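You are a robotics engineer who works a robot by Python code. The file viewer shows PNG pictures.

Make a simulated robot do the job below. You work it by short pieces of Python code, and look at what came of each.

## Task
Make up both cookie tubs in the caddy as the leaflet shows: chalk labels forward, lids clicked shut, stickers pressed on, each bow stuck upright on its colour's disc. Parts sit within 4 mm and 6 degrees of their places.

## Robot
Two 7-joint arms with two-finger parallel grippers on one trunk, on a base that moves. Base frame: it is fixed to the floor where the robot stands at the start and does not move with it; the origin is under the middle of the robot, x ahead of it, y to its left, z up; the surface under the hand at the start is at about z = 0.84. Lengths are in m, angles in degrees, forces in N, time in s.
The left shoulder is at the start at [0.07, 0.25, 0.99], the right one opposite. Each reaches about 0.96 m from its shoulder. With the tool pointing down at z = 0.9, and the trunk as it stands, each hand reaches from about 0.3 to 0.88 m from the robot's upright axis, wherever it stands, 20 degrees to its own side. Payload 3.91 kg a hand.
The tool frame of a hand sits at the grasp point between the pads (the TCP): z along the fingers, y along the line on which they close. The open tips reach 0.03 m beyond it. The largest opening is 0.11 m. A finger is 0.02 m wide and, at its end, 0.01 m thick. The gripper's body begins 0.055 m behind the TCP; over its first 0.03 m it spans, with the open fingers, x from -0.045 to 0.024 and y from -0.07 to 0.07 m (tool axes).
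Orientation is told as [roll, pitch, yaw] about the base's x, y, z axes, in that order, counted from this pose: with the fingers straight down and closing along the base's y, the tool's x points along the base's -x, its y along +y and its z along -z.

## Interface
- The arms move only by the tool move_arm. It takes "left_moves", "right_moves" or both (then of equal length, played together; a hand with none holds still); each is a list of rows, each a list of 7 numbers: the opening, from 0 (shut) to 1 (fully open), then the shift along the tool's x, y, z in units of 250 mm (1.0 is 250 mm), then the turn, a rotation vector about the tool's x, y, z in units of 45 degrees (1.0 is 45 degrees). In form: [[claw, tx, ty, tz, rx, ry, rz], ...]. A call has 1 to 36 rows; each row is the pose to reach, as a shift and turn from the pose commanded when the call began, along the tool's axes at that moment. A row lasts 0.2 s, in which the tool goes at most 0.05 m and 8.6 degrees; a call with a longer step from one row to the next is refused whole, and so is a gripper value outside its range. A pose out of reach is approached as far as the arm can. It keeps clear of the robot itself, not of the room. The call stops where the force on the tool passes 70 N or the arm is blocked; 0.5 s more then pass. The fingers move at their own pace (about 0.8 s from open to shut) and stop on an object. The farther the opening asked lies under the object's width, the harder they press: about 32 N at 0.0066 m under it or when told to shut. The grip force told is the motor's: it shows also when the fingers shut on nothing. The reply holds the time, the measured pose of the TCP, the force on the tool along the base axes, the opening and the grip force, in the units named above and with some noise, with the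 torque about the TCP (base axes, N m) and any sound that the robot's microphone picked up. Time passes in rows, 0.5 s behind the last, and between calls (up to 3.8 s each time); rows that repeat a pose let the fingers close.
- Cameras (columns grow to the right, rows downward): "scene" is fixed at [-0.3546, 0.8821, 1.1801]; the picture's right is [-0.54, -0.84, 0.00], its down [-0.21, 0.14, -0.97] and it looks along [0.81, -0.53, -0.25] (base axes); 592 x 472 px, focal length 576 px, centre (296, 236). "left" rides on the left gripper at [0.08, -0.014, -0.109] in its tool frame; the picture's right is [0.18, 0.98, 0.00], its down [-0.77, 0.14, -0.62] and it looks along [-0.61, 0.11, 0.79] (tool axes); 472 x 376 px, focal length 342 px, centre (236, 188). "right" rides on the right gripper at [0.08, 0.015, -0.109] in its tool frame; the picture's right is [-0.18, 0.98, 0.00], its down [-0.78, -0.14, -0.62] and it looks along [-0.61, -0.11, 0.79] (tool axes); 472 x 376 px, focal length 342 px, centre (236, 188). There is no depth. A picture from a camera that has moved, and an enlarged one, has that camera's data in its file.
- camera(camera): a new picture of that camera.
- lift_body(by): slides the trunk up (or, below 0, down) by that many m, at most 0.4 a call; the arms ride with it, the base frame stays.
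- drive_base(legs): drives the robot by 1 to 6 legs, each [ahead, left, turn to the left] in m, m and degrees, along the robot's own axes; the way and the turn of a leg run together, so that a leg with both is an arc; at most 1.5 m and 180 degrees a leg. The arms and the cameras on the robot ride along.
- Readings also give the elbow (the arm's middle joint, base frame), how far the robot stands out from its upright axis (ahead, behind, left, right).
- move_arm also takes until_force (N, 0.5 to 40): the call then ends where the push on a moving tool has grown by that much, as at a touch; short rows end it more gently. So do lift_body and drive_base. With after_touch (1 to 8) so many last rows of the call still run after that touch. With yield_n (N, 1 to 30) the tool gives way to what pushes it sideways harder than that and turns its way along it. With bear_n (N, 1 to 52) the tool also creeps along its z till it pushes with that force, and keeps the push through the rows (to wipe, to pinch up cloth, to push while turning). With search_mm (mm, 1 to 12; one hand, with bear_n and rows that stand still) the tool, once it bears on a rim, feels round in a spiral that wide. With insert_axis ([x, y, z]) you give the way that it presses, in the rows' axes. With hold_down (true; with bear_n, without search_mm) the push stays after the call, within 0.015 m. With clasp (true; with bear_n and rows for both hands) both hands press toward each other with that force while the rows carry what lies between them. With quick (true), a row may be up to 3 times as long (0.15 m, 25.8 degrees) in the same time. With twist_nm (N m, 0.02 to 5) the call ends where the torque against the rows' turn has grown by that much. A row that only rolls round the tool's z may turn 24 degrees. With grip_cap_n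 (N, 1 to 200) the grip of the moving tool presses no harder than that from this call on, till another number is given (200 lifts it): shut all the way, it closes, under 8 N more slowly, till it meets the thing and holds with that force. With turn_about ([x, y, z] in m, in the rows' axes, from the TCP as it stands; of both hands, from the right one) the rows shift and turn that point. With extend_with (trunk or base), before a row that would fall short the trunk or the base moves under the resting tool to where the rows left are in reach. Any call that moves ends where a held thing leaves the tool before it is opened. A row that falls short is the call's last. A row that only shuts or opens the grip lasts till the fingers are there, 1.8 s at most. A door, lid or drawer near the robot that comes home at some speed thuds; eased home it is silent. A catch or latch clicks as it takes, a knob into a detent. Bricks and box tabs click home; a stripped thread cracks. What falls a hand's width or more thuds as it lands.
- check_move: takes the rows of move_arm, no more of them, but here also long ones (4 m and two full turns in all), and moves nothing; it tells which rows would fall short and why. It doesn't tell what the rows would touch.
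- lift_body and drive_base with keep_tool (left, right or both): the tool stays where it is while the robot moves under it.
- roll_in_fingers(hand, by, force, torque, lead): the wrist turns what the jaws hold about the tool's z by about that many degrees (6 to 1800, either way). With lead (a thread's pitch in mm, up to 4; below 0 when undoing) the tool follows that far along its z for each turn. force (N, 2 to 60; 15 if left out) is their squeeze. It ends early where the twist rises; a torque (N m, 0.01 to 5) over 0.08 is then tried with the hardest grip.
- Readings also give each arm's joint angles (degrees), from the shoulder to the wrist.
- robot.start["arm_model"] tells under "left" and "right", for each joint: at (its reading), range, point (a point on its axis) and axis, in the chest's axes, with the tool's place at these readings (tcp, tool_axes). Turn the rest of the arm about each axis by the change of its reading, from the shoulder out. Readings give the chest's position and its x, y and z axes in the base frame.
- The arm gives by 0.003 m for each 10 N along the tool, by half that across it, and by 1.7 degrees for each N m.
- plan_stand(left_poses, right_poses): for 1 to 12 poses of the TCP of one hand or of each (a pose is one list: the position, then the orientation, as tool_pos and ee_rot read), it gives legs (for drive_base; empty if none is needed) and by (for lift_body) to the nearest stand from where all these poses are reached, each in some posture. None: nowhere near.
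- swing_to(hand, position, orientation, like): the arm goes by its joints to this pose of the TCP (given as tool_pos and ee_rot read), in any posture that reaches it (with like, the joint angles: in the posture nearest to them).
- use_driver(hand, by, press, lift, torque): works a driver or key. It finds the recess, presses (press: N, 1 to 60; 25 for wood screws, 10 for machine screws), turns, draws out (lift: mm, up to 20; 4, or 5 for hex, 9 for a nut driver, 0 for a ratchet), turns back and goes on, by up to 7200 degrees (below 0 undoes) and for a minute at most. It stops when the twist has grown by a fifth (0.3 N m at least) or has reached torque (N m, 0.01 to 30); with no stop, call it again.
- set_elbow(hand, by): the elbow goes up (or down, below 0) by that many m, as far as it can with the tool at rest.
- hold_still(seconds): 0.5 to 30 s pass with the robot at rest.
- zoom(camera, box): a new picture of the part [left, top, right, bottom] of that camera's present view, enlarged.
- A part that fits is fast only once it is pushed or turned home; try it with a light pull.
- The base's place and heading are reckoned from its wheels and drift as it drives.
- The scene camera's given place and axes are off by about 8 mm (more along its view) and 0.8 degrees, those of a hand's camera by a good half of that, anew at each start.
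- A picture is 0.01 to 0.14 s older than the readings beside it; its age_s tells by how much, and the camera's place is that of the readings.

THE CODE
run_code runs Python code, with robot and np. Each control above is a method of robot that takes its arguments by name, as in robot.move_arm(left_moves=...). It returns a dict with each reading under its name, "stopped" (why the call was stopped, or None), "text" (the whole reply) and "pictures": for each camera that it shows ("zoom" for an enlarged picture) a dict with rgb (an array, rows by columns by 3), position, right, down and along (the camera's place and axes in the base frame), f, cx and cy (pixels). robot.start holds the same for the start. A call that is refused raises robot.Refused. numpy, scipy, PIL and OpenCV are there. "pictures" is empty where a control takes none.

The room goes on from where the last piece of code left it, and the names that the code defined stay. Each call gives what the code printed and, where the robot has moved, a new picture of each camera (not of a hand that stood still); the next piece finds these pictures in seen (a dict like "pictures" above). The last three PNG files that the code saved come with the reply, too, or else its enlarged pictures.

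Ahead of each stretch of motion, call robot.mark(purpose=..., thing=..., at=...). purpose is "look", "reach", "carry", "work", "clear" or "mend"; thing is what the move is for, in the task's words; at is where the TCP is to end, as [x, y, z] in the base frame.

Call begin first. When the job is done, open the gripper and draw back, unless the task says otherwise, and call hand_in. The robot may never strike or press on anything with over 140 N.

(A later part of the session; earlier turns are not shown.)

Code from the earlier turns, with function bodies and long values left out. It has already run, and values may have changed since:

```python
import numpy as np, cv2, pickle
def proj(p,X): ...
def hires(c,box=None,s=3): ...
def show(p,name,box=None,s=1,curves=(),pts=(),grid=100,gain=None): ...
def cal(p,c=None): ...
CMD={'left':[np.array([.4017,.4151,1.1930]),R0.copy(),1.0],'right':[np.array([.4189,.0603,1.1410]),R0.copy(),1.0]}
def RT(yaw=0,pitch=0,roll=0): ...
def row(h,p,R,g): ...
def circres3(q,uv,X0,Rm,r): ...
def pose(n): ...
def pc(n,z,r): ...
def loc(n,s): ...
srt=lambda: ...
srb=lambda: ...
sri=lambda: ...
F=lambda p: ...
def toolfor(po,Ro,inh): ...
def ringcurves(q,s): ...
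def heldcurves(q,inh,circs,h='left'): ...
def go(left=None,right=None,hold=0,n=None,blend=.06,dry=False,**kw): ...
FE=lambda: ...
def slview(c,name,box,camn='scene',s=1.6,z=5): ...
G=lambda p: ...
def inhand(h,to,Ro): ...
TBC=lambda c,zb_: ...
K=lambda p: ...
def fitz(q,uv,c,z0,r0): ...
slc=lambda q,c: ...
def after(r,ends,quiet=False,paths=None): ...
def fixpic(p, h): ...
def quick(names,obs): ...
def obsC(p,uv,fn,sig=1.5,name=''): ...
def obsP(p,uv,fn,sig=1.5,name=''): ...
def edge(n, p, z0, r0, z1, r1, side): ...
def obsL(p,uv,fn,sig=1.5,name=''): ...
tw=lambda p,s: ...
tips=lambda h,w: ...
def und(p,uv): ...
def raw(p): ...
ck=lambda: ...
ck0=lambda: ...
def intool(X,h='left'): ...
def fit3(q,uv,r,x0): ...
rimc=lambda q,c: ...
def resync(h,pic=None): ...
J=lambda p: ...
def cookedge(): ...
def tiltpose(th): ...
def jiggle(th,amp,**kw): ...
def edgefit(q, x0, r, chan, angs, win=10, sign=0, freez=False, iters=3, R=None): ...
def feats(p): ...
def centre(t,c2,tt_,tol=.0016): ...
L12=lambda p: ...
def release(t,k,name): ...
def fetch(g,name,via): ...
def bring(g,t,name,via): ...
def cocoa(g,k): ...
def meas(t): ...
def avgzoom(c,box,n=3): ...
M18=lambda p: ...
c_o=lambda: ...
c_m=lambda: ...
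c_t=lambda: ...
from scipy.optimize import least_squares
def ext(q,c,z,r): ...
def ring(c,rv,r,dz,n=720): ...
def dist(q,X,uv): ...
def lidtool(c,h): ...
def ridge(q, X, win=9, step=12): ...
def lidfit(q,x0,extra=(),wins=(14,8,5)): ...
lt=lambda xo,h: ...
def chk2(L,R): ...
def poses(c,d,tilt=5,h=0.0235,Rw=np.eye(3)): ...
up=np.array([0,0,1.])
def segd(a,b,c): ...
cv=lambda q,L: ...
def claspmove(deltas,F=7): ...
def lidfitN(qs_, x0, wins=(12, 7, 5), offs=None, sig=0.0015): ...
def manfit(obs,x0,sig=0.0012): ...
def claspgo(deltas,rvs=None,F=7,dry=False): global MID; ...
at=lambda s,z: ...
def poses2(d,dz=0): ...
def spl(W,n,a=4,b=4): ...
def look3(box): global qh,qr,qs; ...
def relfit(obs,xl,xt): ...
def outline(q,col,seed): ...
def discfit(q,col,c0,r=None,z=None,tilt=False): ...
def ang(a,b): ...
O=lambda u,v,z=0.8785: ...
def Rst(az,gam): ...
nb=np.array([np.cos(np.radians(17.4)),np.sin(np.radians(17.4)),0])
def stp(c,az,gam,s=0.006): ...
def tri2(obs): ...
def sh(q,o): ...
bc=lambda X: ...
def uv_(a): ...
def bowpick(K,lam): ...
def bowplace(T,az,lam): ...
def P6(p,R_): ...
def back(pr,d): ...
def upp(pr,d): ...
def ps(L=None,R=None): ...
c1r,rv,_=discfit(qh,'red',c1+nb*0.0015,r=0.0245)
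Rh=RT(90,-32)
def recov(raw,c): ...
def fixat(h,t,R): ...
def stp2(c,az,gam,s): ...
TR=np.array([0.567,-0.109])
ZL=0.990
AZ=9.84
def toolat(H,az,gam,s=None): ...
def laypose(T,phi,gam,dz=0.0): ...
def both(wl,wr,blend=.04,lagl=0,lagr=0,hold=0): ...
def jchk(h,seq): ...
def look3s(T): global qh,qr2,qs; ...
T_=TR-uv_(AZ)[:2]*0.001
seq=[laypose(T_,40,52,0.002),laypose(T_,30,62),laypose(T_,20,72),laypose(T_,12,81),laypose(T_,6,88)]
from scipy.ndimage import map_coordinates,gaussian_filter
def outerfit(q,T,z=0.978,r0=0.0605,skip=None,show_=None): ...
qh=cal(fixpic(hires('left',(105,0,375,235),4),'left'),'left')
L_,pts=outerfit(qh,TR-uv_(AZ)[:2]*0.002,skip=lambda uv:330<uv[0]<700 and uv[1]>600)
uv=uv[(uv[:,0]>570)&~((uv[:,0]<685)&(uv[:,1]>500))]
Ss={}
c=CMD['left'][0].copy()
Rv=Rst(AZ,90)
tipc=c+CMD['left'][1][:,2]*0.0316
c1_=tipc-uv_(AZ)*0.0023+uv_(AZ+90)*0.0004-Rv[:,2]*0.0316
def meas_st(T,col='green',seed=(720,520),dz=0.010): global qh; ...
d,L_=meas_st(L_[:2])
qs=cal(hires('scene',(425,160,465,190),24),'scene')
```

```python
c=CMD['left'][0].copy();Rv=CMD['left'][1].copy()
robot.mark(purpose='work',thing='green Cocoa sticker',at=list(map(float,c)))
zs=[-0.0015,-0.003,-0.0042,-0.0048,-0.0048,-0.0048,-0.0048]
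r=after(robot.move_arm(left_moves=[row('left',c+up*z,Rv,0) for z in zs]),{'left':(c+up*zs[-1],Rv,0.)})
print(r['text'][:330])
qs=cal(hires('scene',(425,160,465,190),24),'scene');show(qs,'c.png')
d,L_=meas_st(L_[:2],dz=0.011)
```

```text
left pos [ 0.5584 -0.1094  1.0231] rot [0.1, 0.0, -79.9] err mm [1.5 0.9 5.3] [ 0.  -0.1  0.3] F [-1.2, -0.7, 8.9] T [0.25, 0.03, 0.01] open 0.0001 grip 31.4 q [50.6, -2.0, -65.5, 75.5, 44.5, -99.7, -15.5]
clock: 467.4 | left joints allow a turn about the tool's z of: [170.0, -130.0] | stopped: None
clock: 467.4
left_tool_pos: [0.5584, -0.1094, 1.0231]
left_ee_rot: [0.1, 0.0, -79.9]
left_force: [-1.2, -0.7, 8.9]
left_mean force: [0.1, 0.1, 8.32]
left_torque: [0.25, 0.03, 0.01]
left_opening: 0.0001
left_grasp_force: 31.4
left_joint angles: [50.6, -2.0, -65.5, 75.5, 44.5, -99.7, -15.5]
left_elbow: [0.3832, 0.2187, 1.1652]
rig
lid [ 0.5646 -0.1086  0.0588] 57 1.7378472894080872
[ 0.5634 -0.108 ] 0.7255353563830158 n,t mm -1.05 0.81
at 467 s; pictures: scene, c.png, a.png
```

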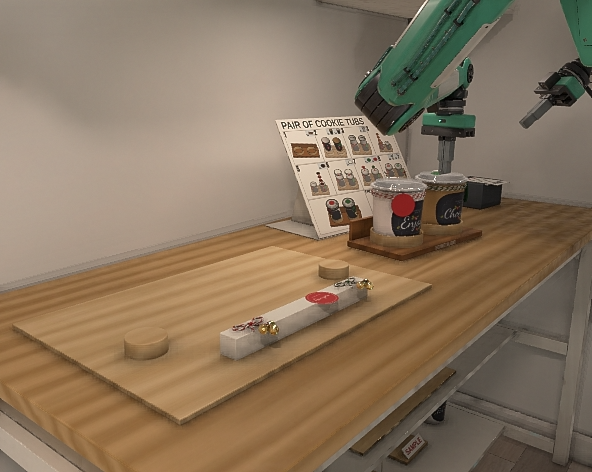

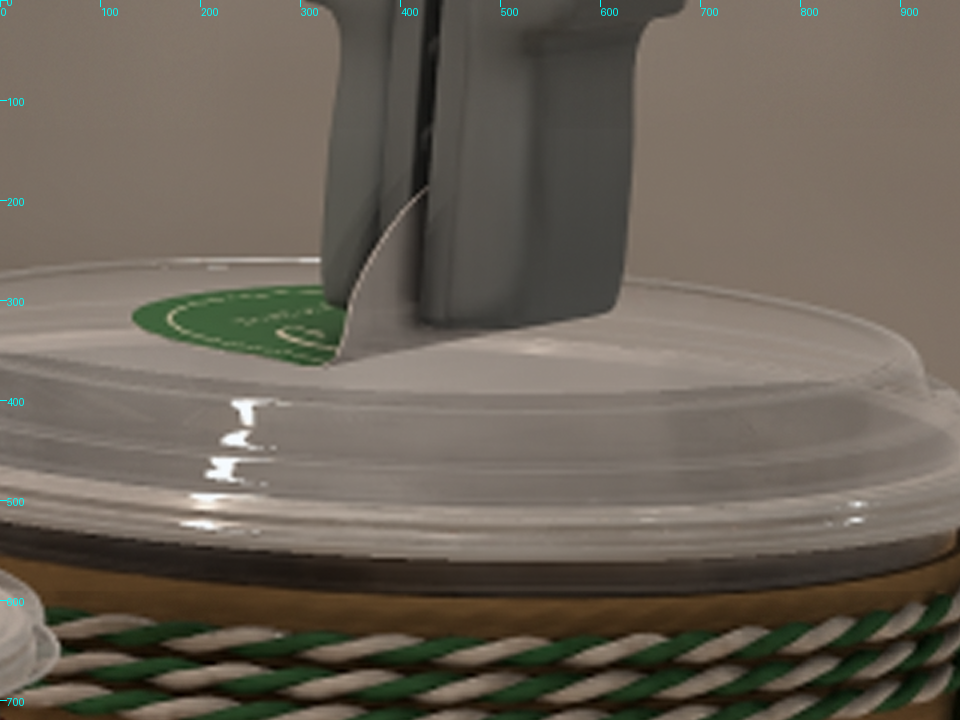

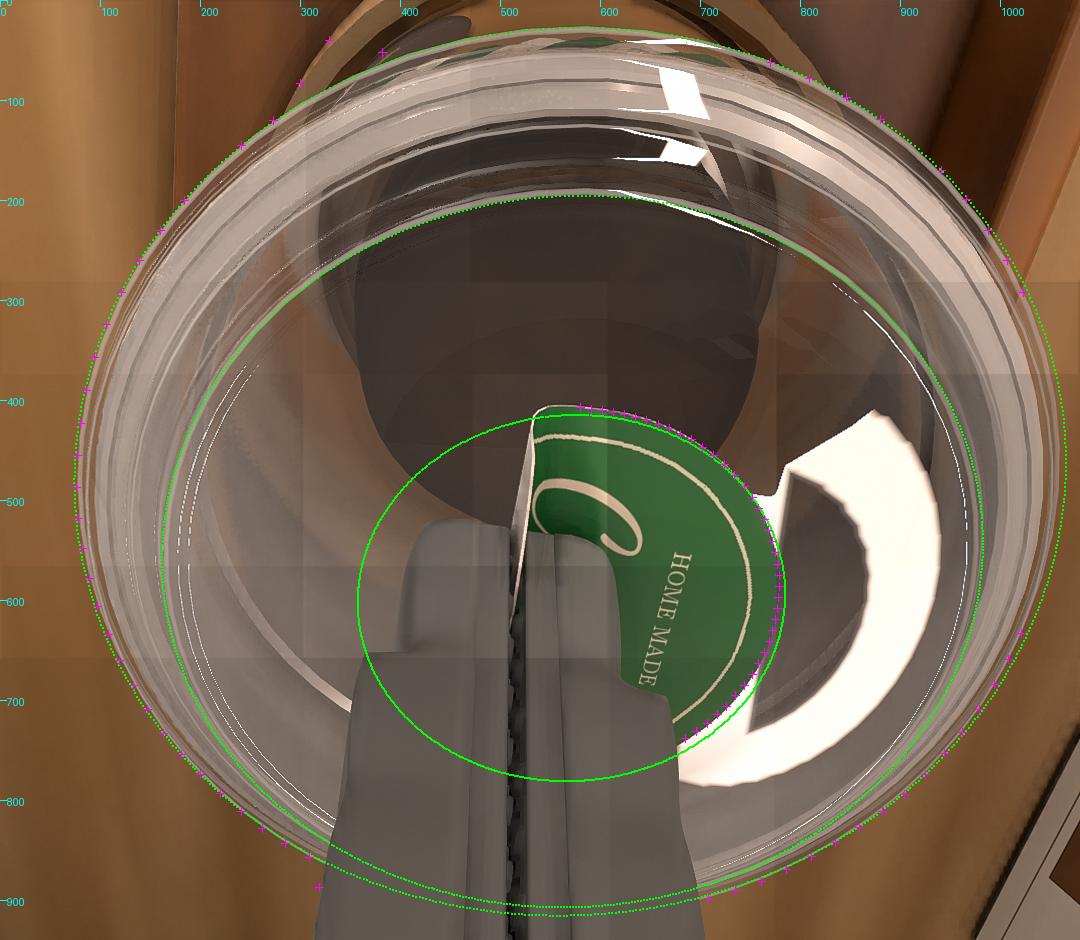

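```python
c=CMD['left'][0].copy()
zs=[0,0,-0.001,-0.002,-0.003,-0.004,-0.0045,-0.0045,-0.0045,-0.0045]
r=after(robot.move_arm(left_moves=[row('left',c+up*z,Rv,0) for z in zs],grip_cap_n=2),{'left':(c+up*zs[-1],Rv,0.)})
print(r['text'][:330]);print([l for l in r['text'].split('\n') if 'sound' in l or 'hear' in l or 'micro' in l])
qs=cal(hires('scene',(425,160,465,190),24),'scene');show(qs,'c.png')
qh=hires('left',(180,80,320,200),7);show(qh,'a.png')
qr2=hires('right',(200,30,300,110),9);show(qr2,'b.png')
```

```text
left pos [ 0.5569 -0.1096  1.0215] rot [0.2, -0.2, -80.0] err mm [0.  0.7 8.2] [-0.2 -0.2  0.2] F [0.1, 0.5, 14.5] T [0.09, 0.01, 0.0] open 0.0 grip 31.9 q [50.5, -2.1, -65.5, 75.3, 44.5, -99.4, -15.6]
clock: 469.4 | left joints allow a turn about the tool's z of: [170.0, -130.0] | stopped: None
clock: 469.4
left_tool_pos: [0.5569, -0.1096, 1.0215]
left_ee_rot: [0.2, -0.2, -80.0]
left_force: [0.1, 0.5, 14.5]
left_mean force: [-0.63, 0.39, 14.67]
left_torque: [0.09, 0.01, 0.0]
left_opening: 0.0
left_grasp_force: 31.9
left_joint angles: [50.5, -2.1, -65.5, 75.3, 44.5, -99.4, -15.6]
left_elbow: [0.3835, 0.2168, 1.1653]
rig
[]
at 469 s; pictures: scene, c.png, a.png, b.png
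```

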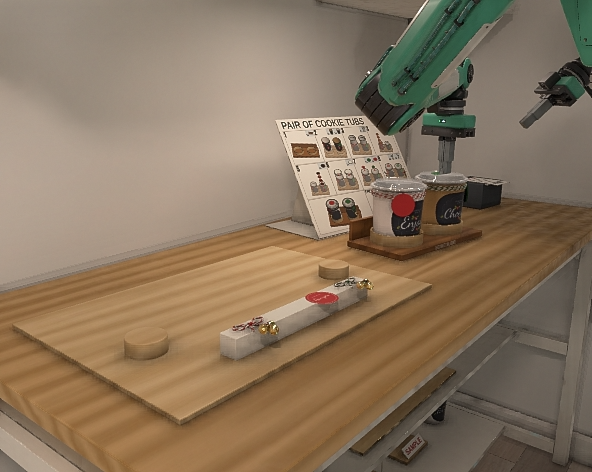

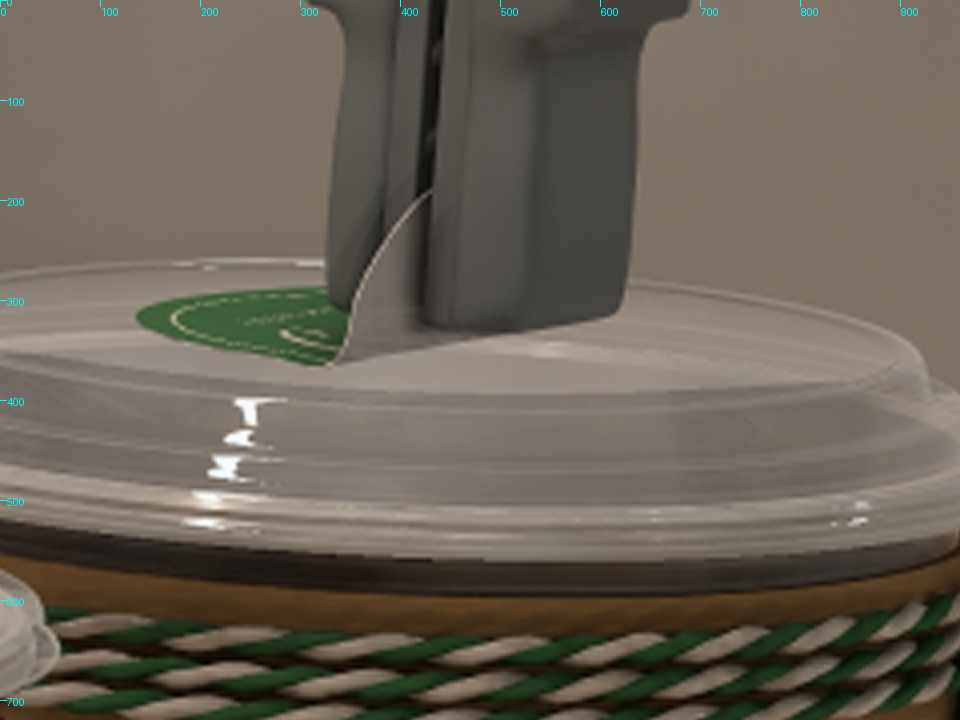

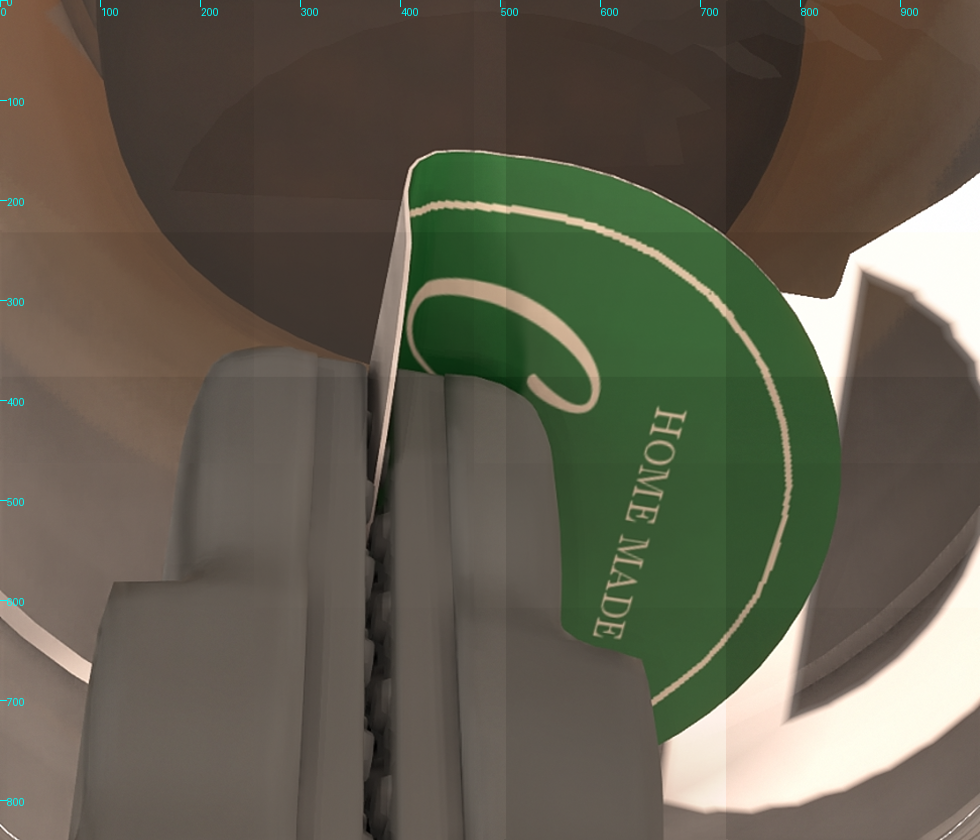

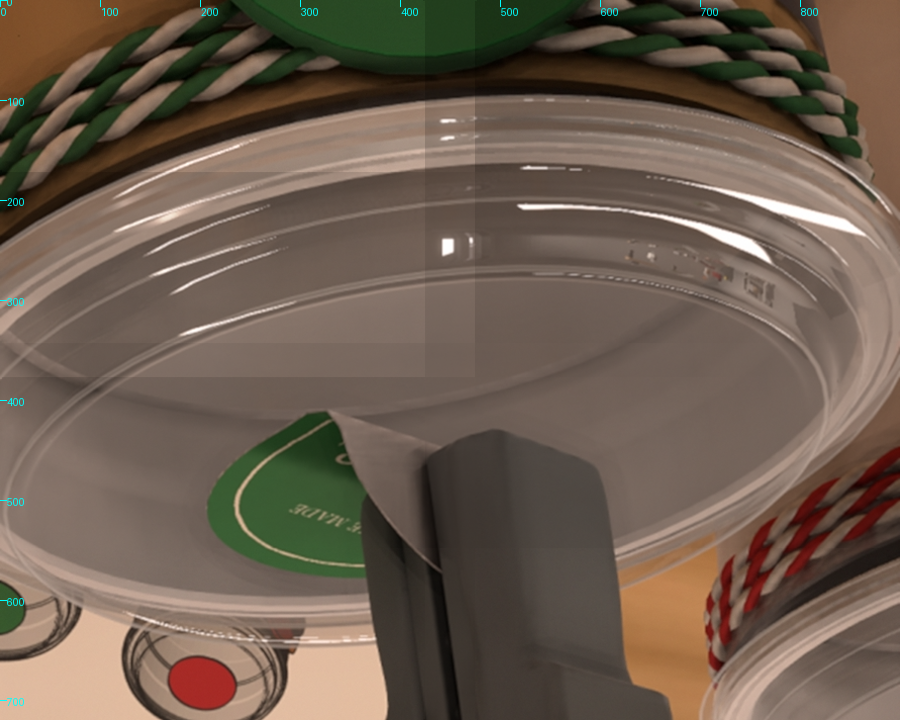

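```python
qs0_=qs;qh0_=qh
c=CMD['left'][0].copy()
zs=[0.003,0.006,0.008,0.009,0.010,0.0107,0.0107,0.0107,0.0107]
r=after(robot.move_arm(left_moves=[row('left',c+up*z,Rv,0) for z in zs],grip_cap_n=200),{'left':(c+up*zs[-1],Rv,0.)})
print(r['text'][:330]);print([l for l in r['text'].split('\n') if 'sound' in l or 'hear' in l or 'micro' in l])
qs=cal(hires('scene',(425,160,465,190),24),'scene');show(qs,'c.png')
qh=hires('left',(180,80,320,200),7);show(qh,'a.png')
qr2=hires('right',(200,30,300,110),9);show(qr2,'b.png')
```

```text
left pos [ 0.5584 -0.1092  1.0228] rot [0.0, -0.1, -79.9] err mm [ 1.5  1.1 -1.2] [-0.1 -0.   0.3] F [0.4, 0.4, -1.1] T [0.04, 0.02, -0.05] open 0.0 grip 31.6 q [50.6, -1.9, -65.3, 75.9, 44.7, -99.9, -15.4]
clock: 471.3 | left joints allow a turn about the tool's z of: [170.0, -130.0] | stopped: None
clock: 471.3
left_tool_pos: [0.5584, -0.1092, 1.0228]
left_ee_rot: [0.0, -0.1, -79.9]
left_force: [0.4, 0.4, -1.1]
left_mean force: [-0.14, 0.05, -1.16]
left_torque: [0.04, 0.02, -0.05]
left_opening: 0.0
left_grasp_force: 31.6
left_joint angles: [50.6, -1.9, -65.3, 75.9, 44.7, -99.9, -15.4]
left_elbow: [0.3831, 0.2172, 1.1634]
r
[]
at 471 s; pictures: scene, c.png, a.png, b.png
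```

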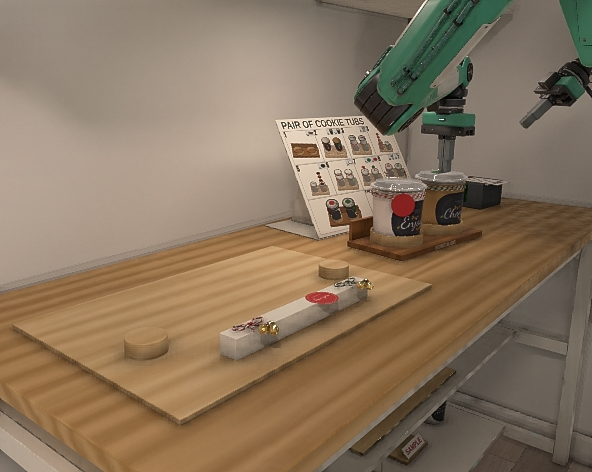

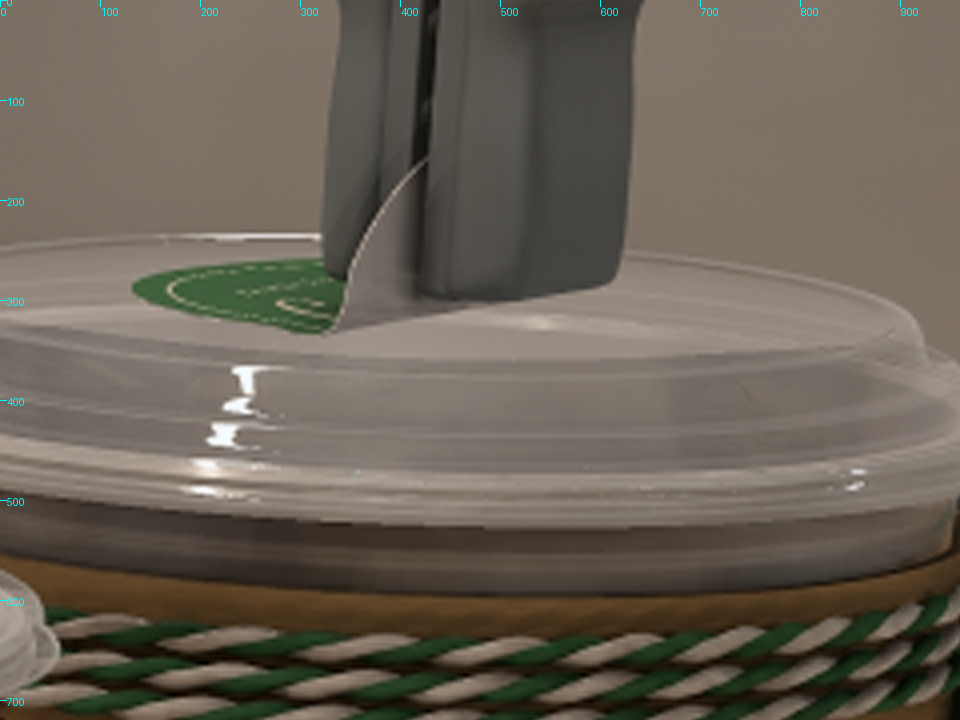

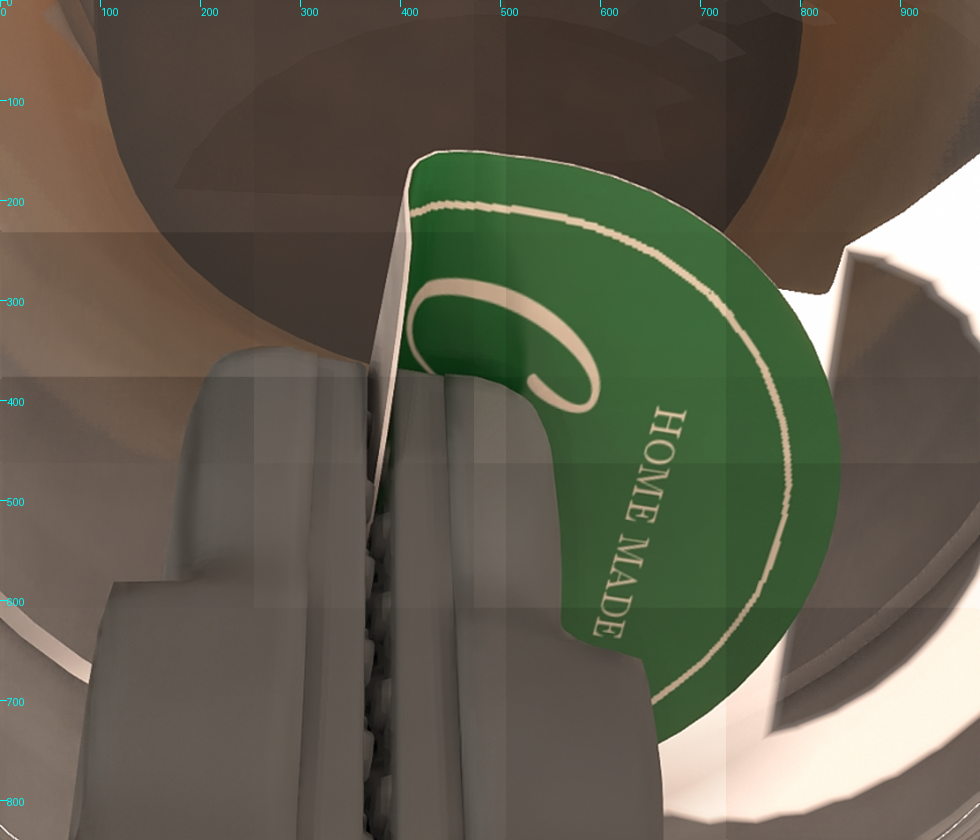

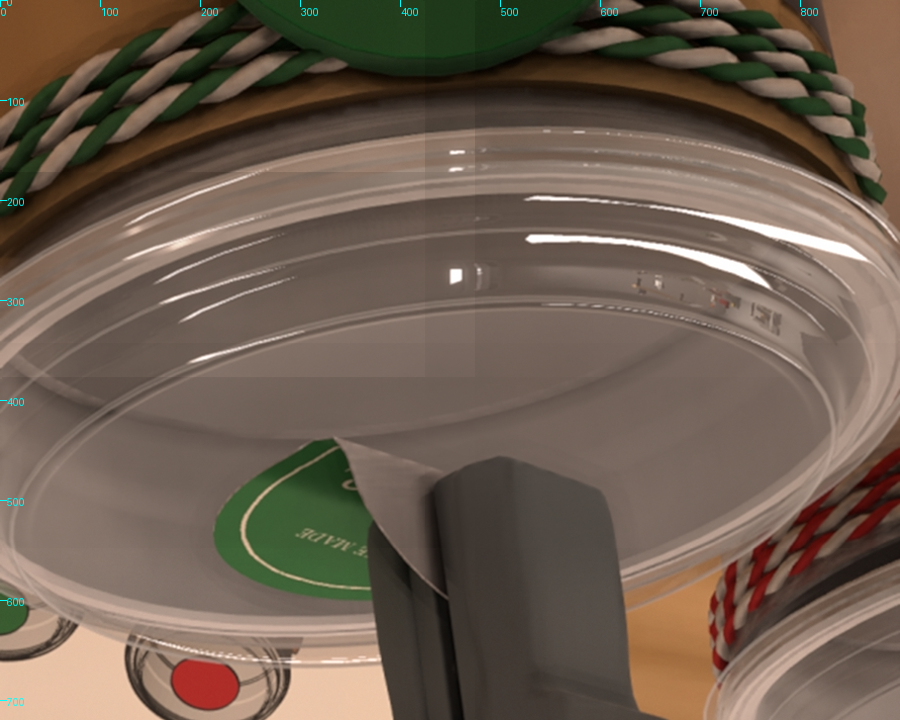

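```python
c=CMD['left'][0].copy()
robot.mark(purpose='clear',thing='green Cocoa sticker',at=list(map(float,c+up*0.018)))
seq=[(-0.001,0),(-0.002,0),(-0.003,0),(-0.0034,0),(-0.0034,0.08),(-0.001,0.12),(0.005,0.14),(0.012,0.14),(0.017,0.12),(0.019,0.08)]
r=after(robot.move_arm(left_moves=[row('left',c+up*z,Rv,g) for z,g in seq]),{'left':(c+up*seq[-1][0],Rv,seq[-1][1])})
qs=cal(hires('scene',(425,160,465,190),24),'scene');show(qs,'c.png')
qh=cal(fixpic(hires('left',(105,0,375,235),4),'left'),'left');show(qh,'a.png')
qr2=hires('right',(200,30,300,110),9);show(qr2,'b.png')
```

```text
left pos [ 0.5573 -0.1094  1.0451] rot [-0.1, 0.1, -80.0] err mm [-0.1  0.6  2.6] [0.1 0.1 0.2] F [0.6, 0.6, 0.3] T [0.0, 0.0, -0.02] open 0.0084 grip 0.0 q [51.6, -2.1, -64.4, 77.4, 45.5, -102.3, -14.7]
clock: 474.0 | left joints allow a turn about the tool's z of: [170.0, -130.0] | stopped: None
at 474 s; pictures: scene, left, c.png, a.png, b.png
```

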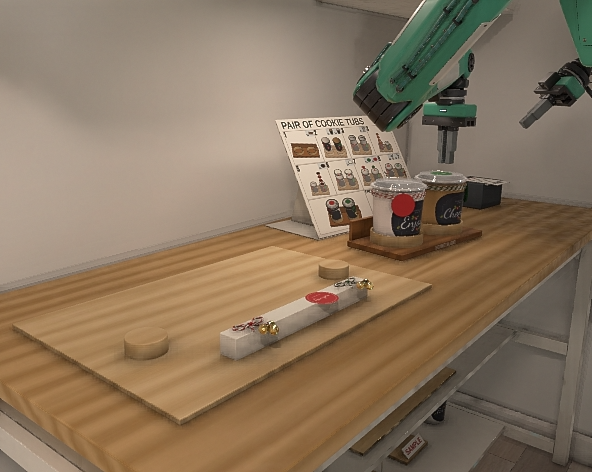

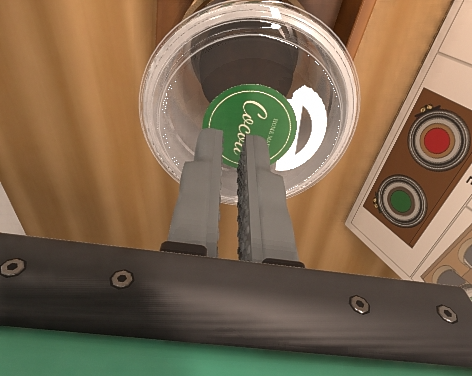

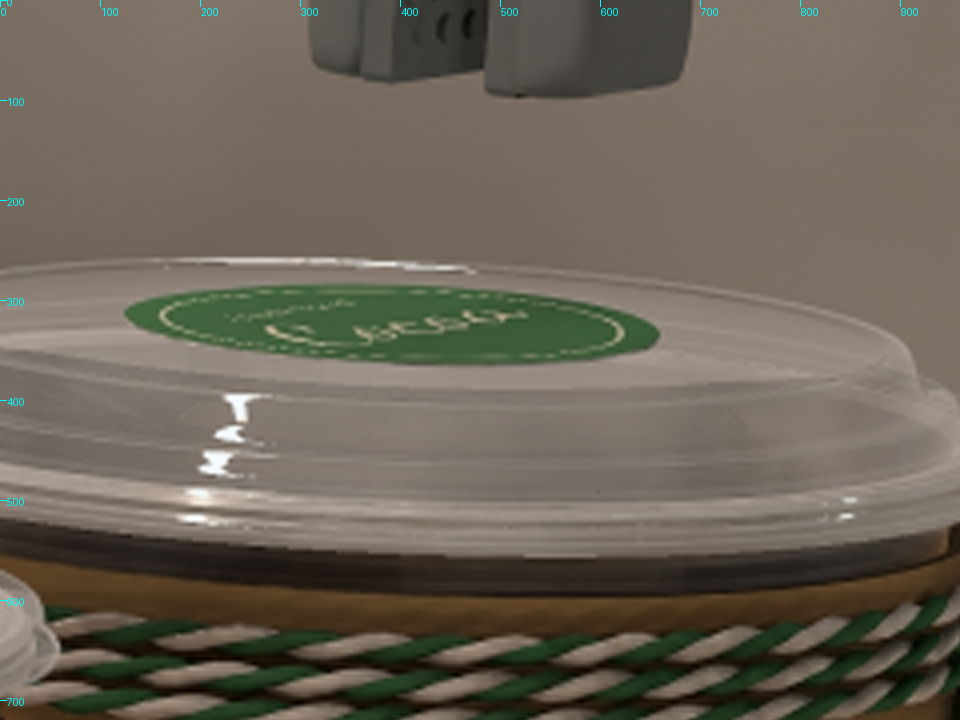

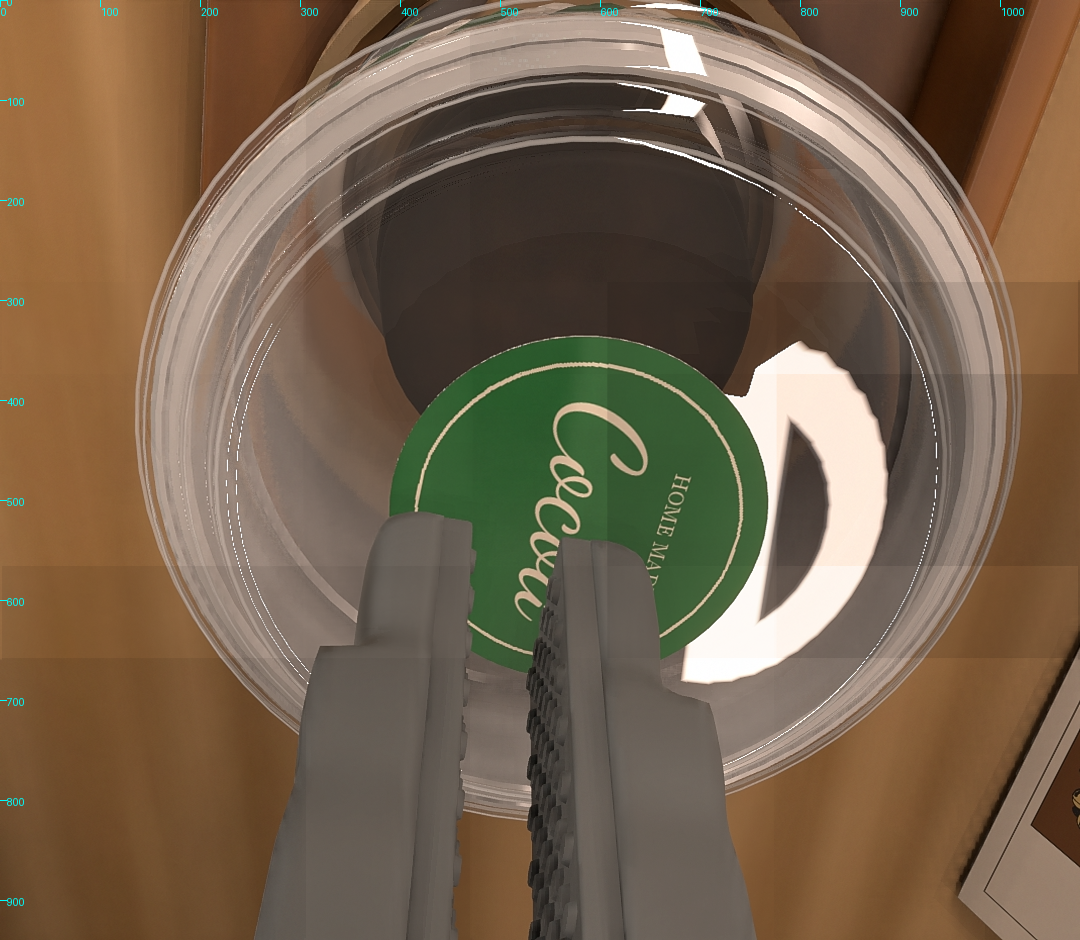

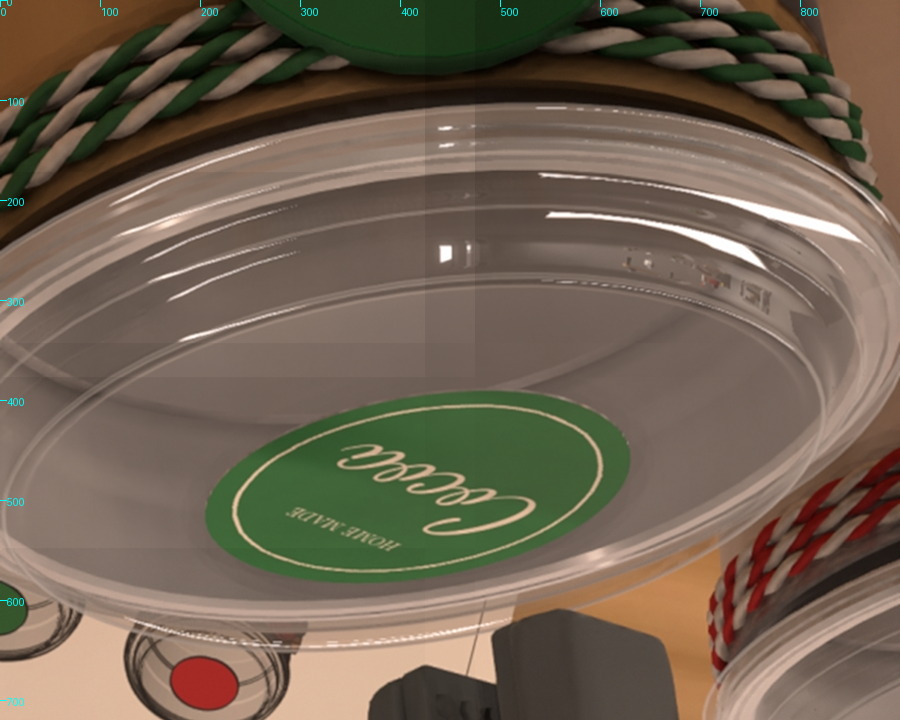

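```python
def sticker_off(T,col,seed,dz=0.0105):
    L_,pts=outerfit(qh,T,skip=lambda uv:300<uv[0]<730 and uv[1]>600)
    uv=outline(qh,col,seed);uv=uv[uv[:,1]<505]
    z=0.978+dz
    s=least_squares(lambda x:dist(qh,ring(np.r_[x[:2],z],[0,0],x[2],0),uv),np.r_[T,0.0245],x_scale=1e-3,loss='cauchy')
    d=np.r_[s.x[:2]-L_[:2],0];print(s.x,np.median(abs(s.fun)),'n,t mm',round(d@uv_(AZ)*1e3,2),round(d@uv_(AZ+90)*1e3,2));return L_
L_=sticker_off(TR,'green',(480,430))
c=CMD['left'][0].copy();print(c)
robot.mark(purpose='work',thing='green Cocoa sticker',at=list(map(float,c+uv_(AZ)*0.005-up*0.024)))
seq=[(0.3,-0.004),(0.7,-0.012),(1,-0.019),(1,-0.0225),(1,-0.025),(1,-0.028),(1,-0.031),(1,-0.031),(1,-0.031),(1,-0.031)]
r=after(robot.move_arm(left_moves=[row('left',c+uv_(AZ)*0.005*s_+up*z,Rv,0) for s_,z in seq]),{'left':(c+uv_(AZ)*0.005+up*seq[-1][1],Rv,0.)})
print(r['left_mean force'])
# red sticker and bows, from the fixed camera
qsr3=cal(hires('scene',(297,283,347,313),20),'scene');cR,_,_=discfit(qsr3,'red',c1r+nb*0.004+up*0.002,r=0.0245)
cR2,_,_=discfit(qsr3,'red',c1r+nb*0.004+up*0.002,z=0.8804);show(qsr3,'a.png')
```

```text
lid [ 0.5674 -0.1094  0.0599] 59 0.6750978465504873
[ 0.5671 -0.1091  0.0246] 0.2585982860742919 n,t mm -0.31 0.41
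[ 0.5574 -0.1099  1.0433]
left pos [ 0.5627 -0.1091  1.0203] rot [0.0, 0.1, -80.1] err mm [ 0.4 -0.1  8. ] [0.1 0.  0.1] F [-0.7, 0.1, 13.2] T [0.07, 0.01, 0.01] open 0.0 grip 24.8 q [50.7, -2.3, -65.2, 74.2, 44.5, -99.2, -16.5]
clock: 476.1 | left joints allow a turn about the tool's z of: [160.0, -130.0] | stopped: None
[-1.55, 0.83, 13.32]
red [0.2902 0.4197 0.8808] [0. 0.] 0.0245 med 0.47 84
red [0.2911 0.419  0.8804] [0. 0.] 0.02453 med 0.47 84
at 476 s; pictures: scene, left, a.png
```

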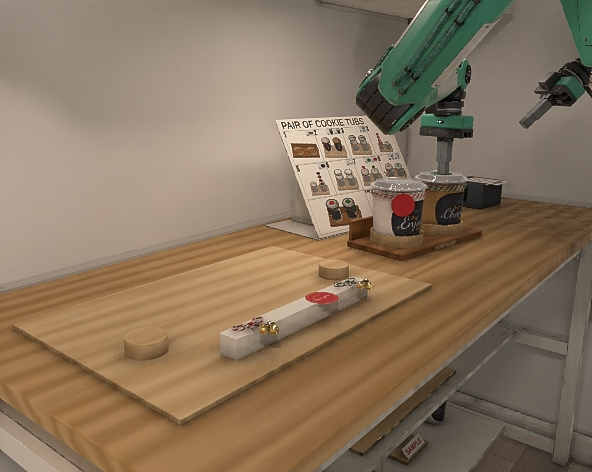

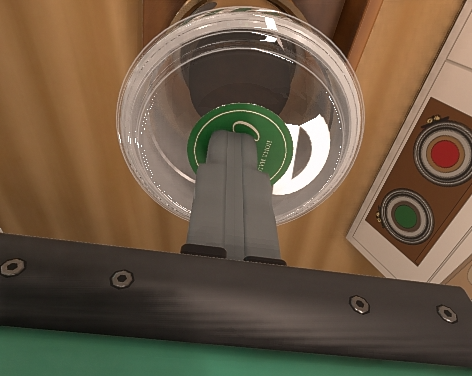

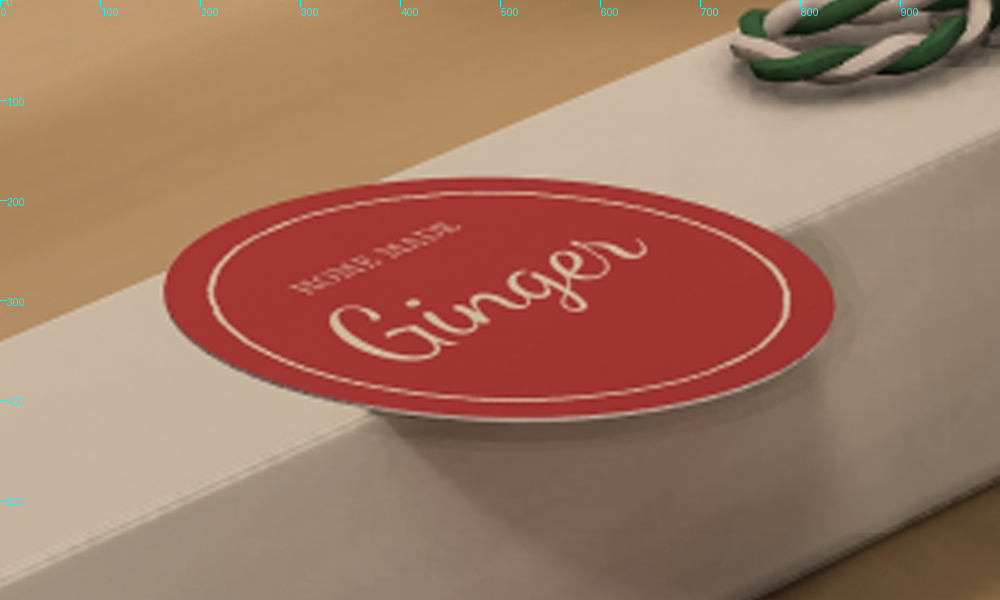

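```python
cr0=np.array([0.2923,0.4193,0.878])
a,Rs=stp2(cr0,17.6,30,0.0015)
c=CMD['left'][0].copy()
wl=[(c+up*0.035,Rv,0.0,0.6),(np.array([0.53,0.04,1.075]),Rst(11,78),0.1,1.0),(np.array([0.44,0.25,1.04]),Rst(14,60),0.22,1.0),(np.array([0.29,0.39,0.97]),Rst(17,42),0.22,1.0),(a-Rs[:,2]*0.032+up*0.012,Rs,0.22,0.8),(a-Rs[:,2]*0.022,Rs,0.22,0.4),(a-Rs[:,2]*0.008,Rs,0.22,0.3)]
Ph=np.array([0.3712,0.3297,0.878])
wr=[(np.array([0.38,-0.05,1.07]),RT(72,-38),0,1.0),(np.array([0.372,0.20,1.0]),Rh,0,1.0),(Ph+up*0.045-np.array([0,0.01,0]),Rh,0,0.9),(Ph+up*0.008,Rh,0,0.4)]
rows,sl,sr=both(wl,wr,blend=0.03,lagr=9)
jchk('left',sl[::2]);jchk('right',sr[8::2])
for a_,b_ in list(zip(sl,sr))[::2]: print(np.round(a_[0],3),np.round(b_[0],3),round(np.linalg.norm(a_[0]-b_[0]),3))
```

```text
29 min dist 0.142 every row is in reach
left [(74, np.float64(0.0), 24), (85, np.float64(0.0), 31), (101, np.float64(0.0), 35), (115, np.float64(0.0), 29), (125, np.float64(0.0), 19), (133, np.float64(0.0), 11), (137, np.float64(0.0), 7), (135, np.float64(0.0), 9), (128, np.float64(0.0), 16), (119, np.float64(0.0), 25), (117, np.float64(0.0), 27), (117, np.float64(0.0), 27), (117, np.float64(0.0), 27), (117, np.float64(0.0), 27), (117, np.float64(0.0), 27)]
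right [(123, np.float64(0.0), 21), (127, np.float64(0.0), 17), (131, np.float64(0.0), 13), (133, np.float64(0.0), 11), (129, np.float64(0.0), 15), (120, np.float64(0.0), 24), (108, np.float64(0.0), 36), (94, np.float64(0.0), 25), (80, np.float64(0.0), 16), (68, np.float64(0.0), 9), (63, np.float64(0.0), 8)]
[ 0.562 -0.109  1.023] [ 0.47  -0.289  1.12 ] 0.225
[ 0.553 -0.068  1.055] [ 0.47  -0.289  1.12 ] 0.245
[0.535 0.015 1.07 ] [ 0.47  -0.289  1.12 ] 0.315
[0.506 0.095 1.066] [ 0.47  -0.289  1.12 ] 0.39
[0.473 0.173 1.053] [ 0.47  -0.289  1.12 ] 0.468
[0.436 0.25  1.038] [ 0.453 -0.243  1.111] 0.499
[0.378 0.307 1.011] [ 0.424 -0.166  1.094] 0.483
[0.319 0.363 0.983] [ 0.395 -0.089  1.078] 0.469
[0.262 0.395 0.946] [ 0.379 -0.01   1.059] 0.437
[0.24  0.403 0.907] [0.376 0.07  1.036] 0.382
[0.252 0.407 0.898] [0.374 0.151 1.014] 0.306
[0.252 0.407 0.898] [0.372 0.225 0.984] 0.234
[0.252 0.407 0.898] [0.371 0.289 0.943] 0.174
[0.252 0.407 0.898] [0.371 0.324 0.905] 0.145
[0.252 0.407 0.898] [0.371 0.33  0.886] 0.142
at 476 s; pictures: scene
```

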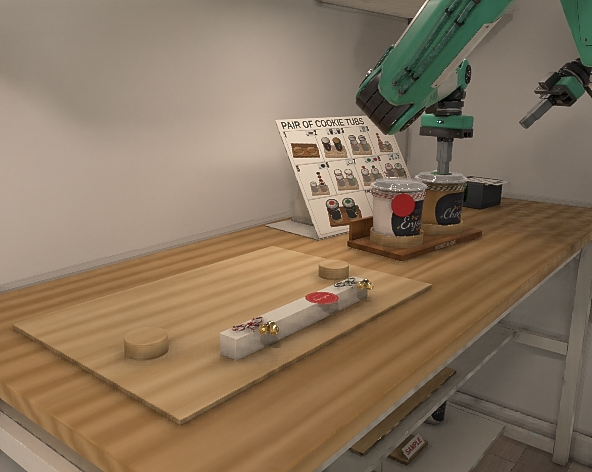

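```python
robot.mark(purpose='reach',thing='red Ginger sticker',at=list(map(float,a)))
r=after(robot.move_arm(**rows),{'left':sl[-1],'right':sr[-1]})
qh=cal(fixpic(hires('left',(150,50,320,200),6),'left'),'left')
show(qh,'a.png',curves=[proj(qh,ring(cr0,[0,0],0.0245,0))])
cr1,_,_=discfit(qh,'red',cr0,r=0.0245);print(cr1-cr0)
```

```text
left pos [0.251  0.4055 0.8995] rot [60.0, 0.0, -72.4] err mm [-1.4 -1.1  1.7] [-0.  0.  0.] F [-0.7, -0.1, -0.2] T [-0.05, -0.01, 0.04] open 0.0243 grip 0.0 q [-3.7, 69.6, -82.2, 118.4, -55.2, -78.8, 41.1]
right pos [0.3702 0.3273 0.885 ] rot [0.0, -32.0, 90.1] err mm [-1.  -2.4 -1. ] [ 0.  -0.   0.1] F [0.5, 0.2, 0.3] T [0.01, 0.0, 0.0] open 0.0 grip 25.0 q [42.1, -13.8, -93.7, 65.8, 47.0, -47.9, -6.2]
clock: 483.0 | left joints allow a turn about the tool's z of: [220.0, -130.0] | right joints allow a turn about the tool's z of: [20.0, -130.0] | stopped: None
red [0.2947 0.4184 0.877 ] [0. 0.] 0.0245 med 0.43 80
[ 0.0024 -0.0009 -0.001 ]
at 483 s; pictures: scene, right, left, a.png
```

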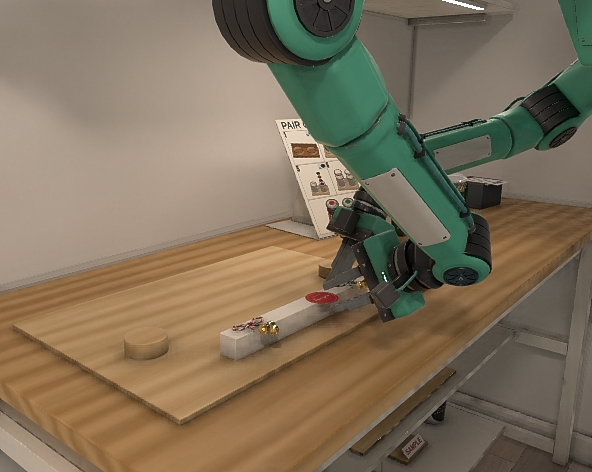

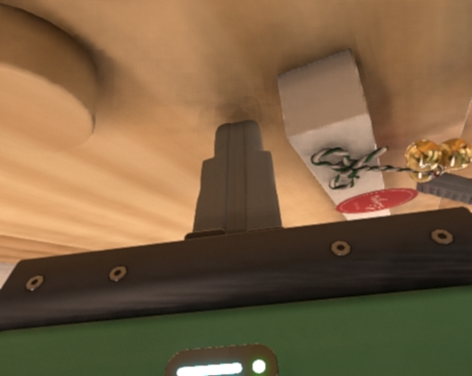

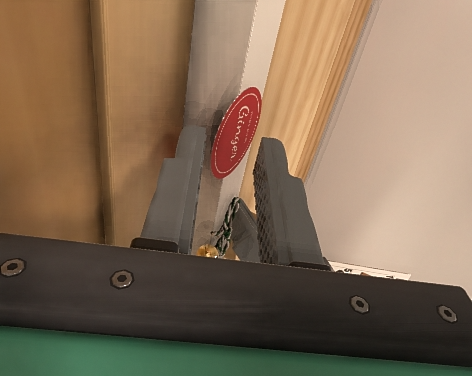

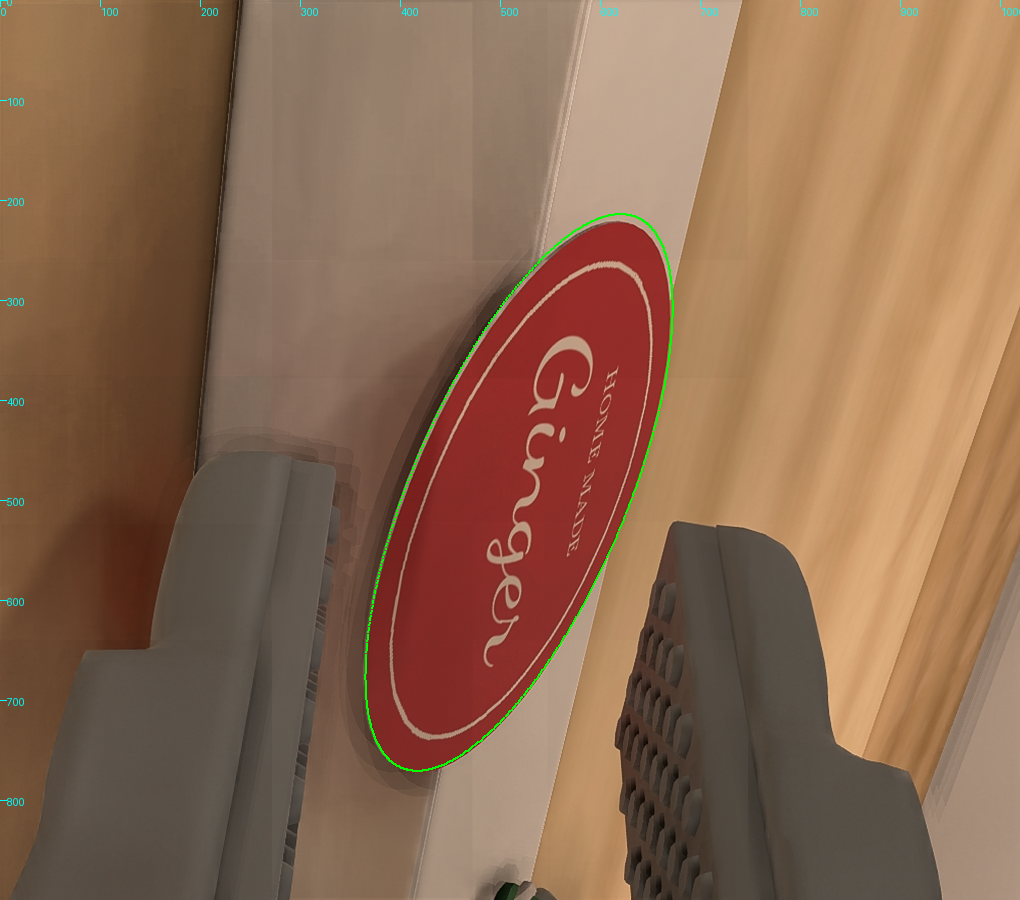

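```python
a,Rs=stp2(cr1,17.6,30,0.0015)
cl=CMD['left'][0].copy();cr_=CMD['right'][0].copy()
L=[(0.2,0.22),(0.45,0.22),(0.65,0.21),(0.8,0.2),(0.92,0.18),(1,0.16),(1,0.12),(1,0.08),(1,0.04),(1,0),(1,0)]
zr=[0.003,0.0055,0.008,0.0105,0.013,0.0155,0.017,0.017,0.017,0.017,0.017]
rows=dict(left_moves=[row('left',cl+(a-cl)*s_,Rs,g) for s_,g in L],right_moves=[row('right',cr_-up*z,Rh,0) for z in zr])
r=after(robot.move_arm(**rows),{'left':(a,Rs,0.0),'right':(cr_-up*zr[-1],Rh,0.0)})
qh=cal(fixpic(hires('left',(170,60,300,190),7),'left'),'left');show(qh,'a.png')
```

```text
left pos [0.261  0.4064 0.893 ] rot [60.0, 0.0, -72.5] err mm [-0.4 -1.4  0.2] [-0.   0.  -0.1] F [0.6, -0.8, 0.5] T [0.11, -0.01, 0.01] open 0.0 grip 31.4 q [-2.8, 69.0, -81.5, 117.1, -54.1, -77.3, 40.9]
right pos [0.3696 0.3282 0.8779] rot [-0.1, -32.7, 90.3] err mm [-1.3 -0.7  9.1] [ 0.7 -0.1  0.2] F [1.2, -4.2, 21.9] T [0.1, -0.03, 0.0] open 0.0 grip 24.5 q [41.5, -14.1, -93.7, 64.3, 47.1, -46.5, -7.3]
clock: 485.2 | left joints allow a turn about the tool's z of: [220.0, -130.0] | right joints allow a turn about the tool's z of: [0.0, -110.0] | stopped: None
at 485 s; pictures: scene, right, left, a.png
```

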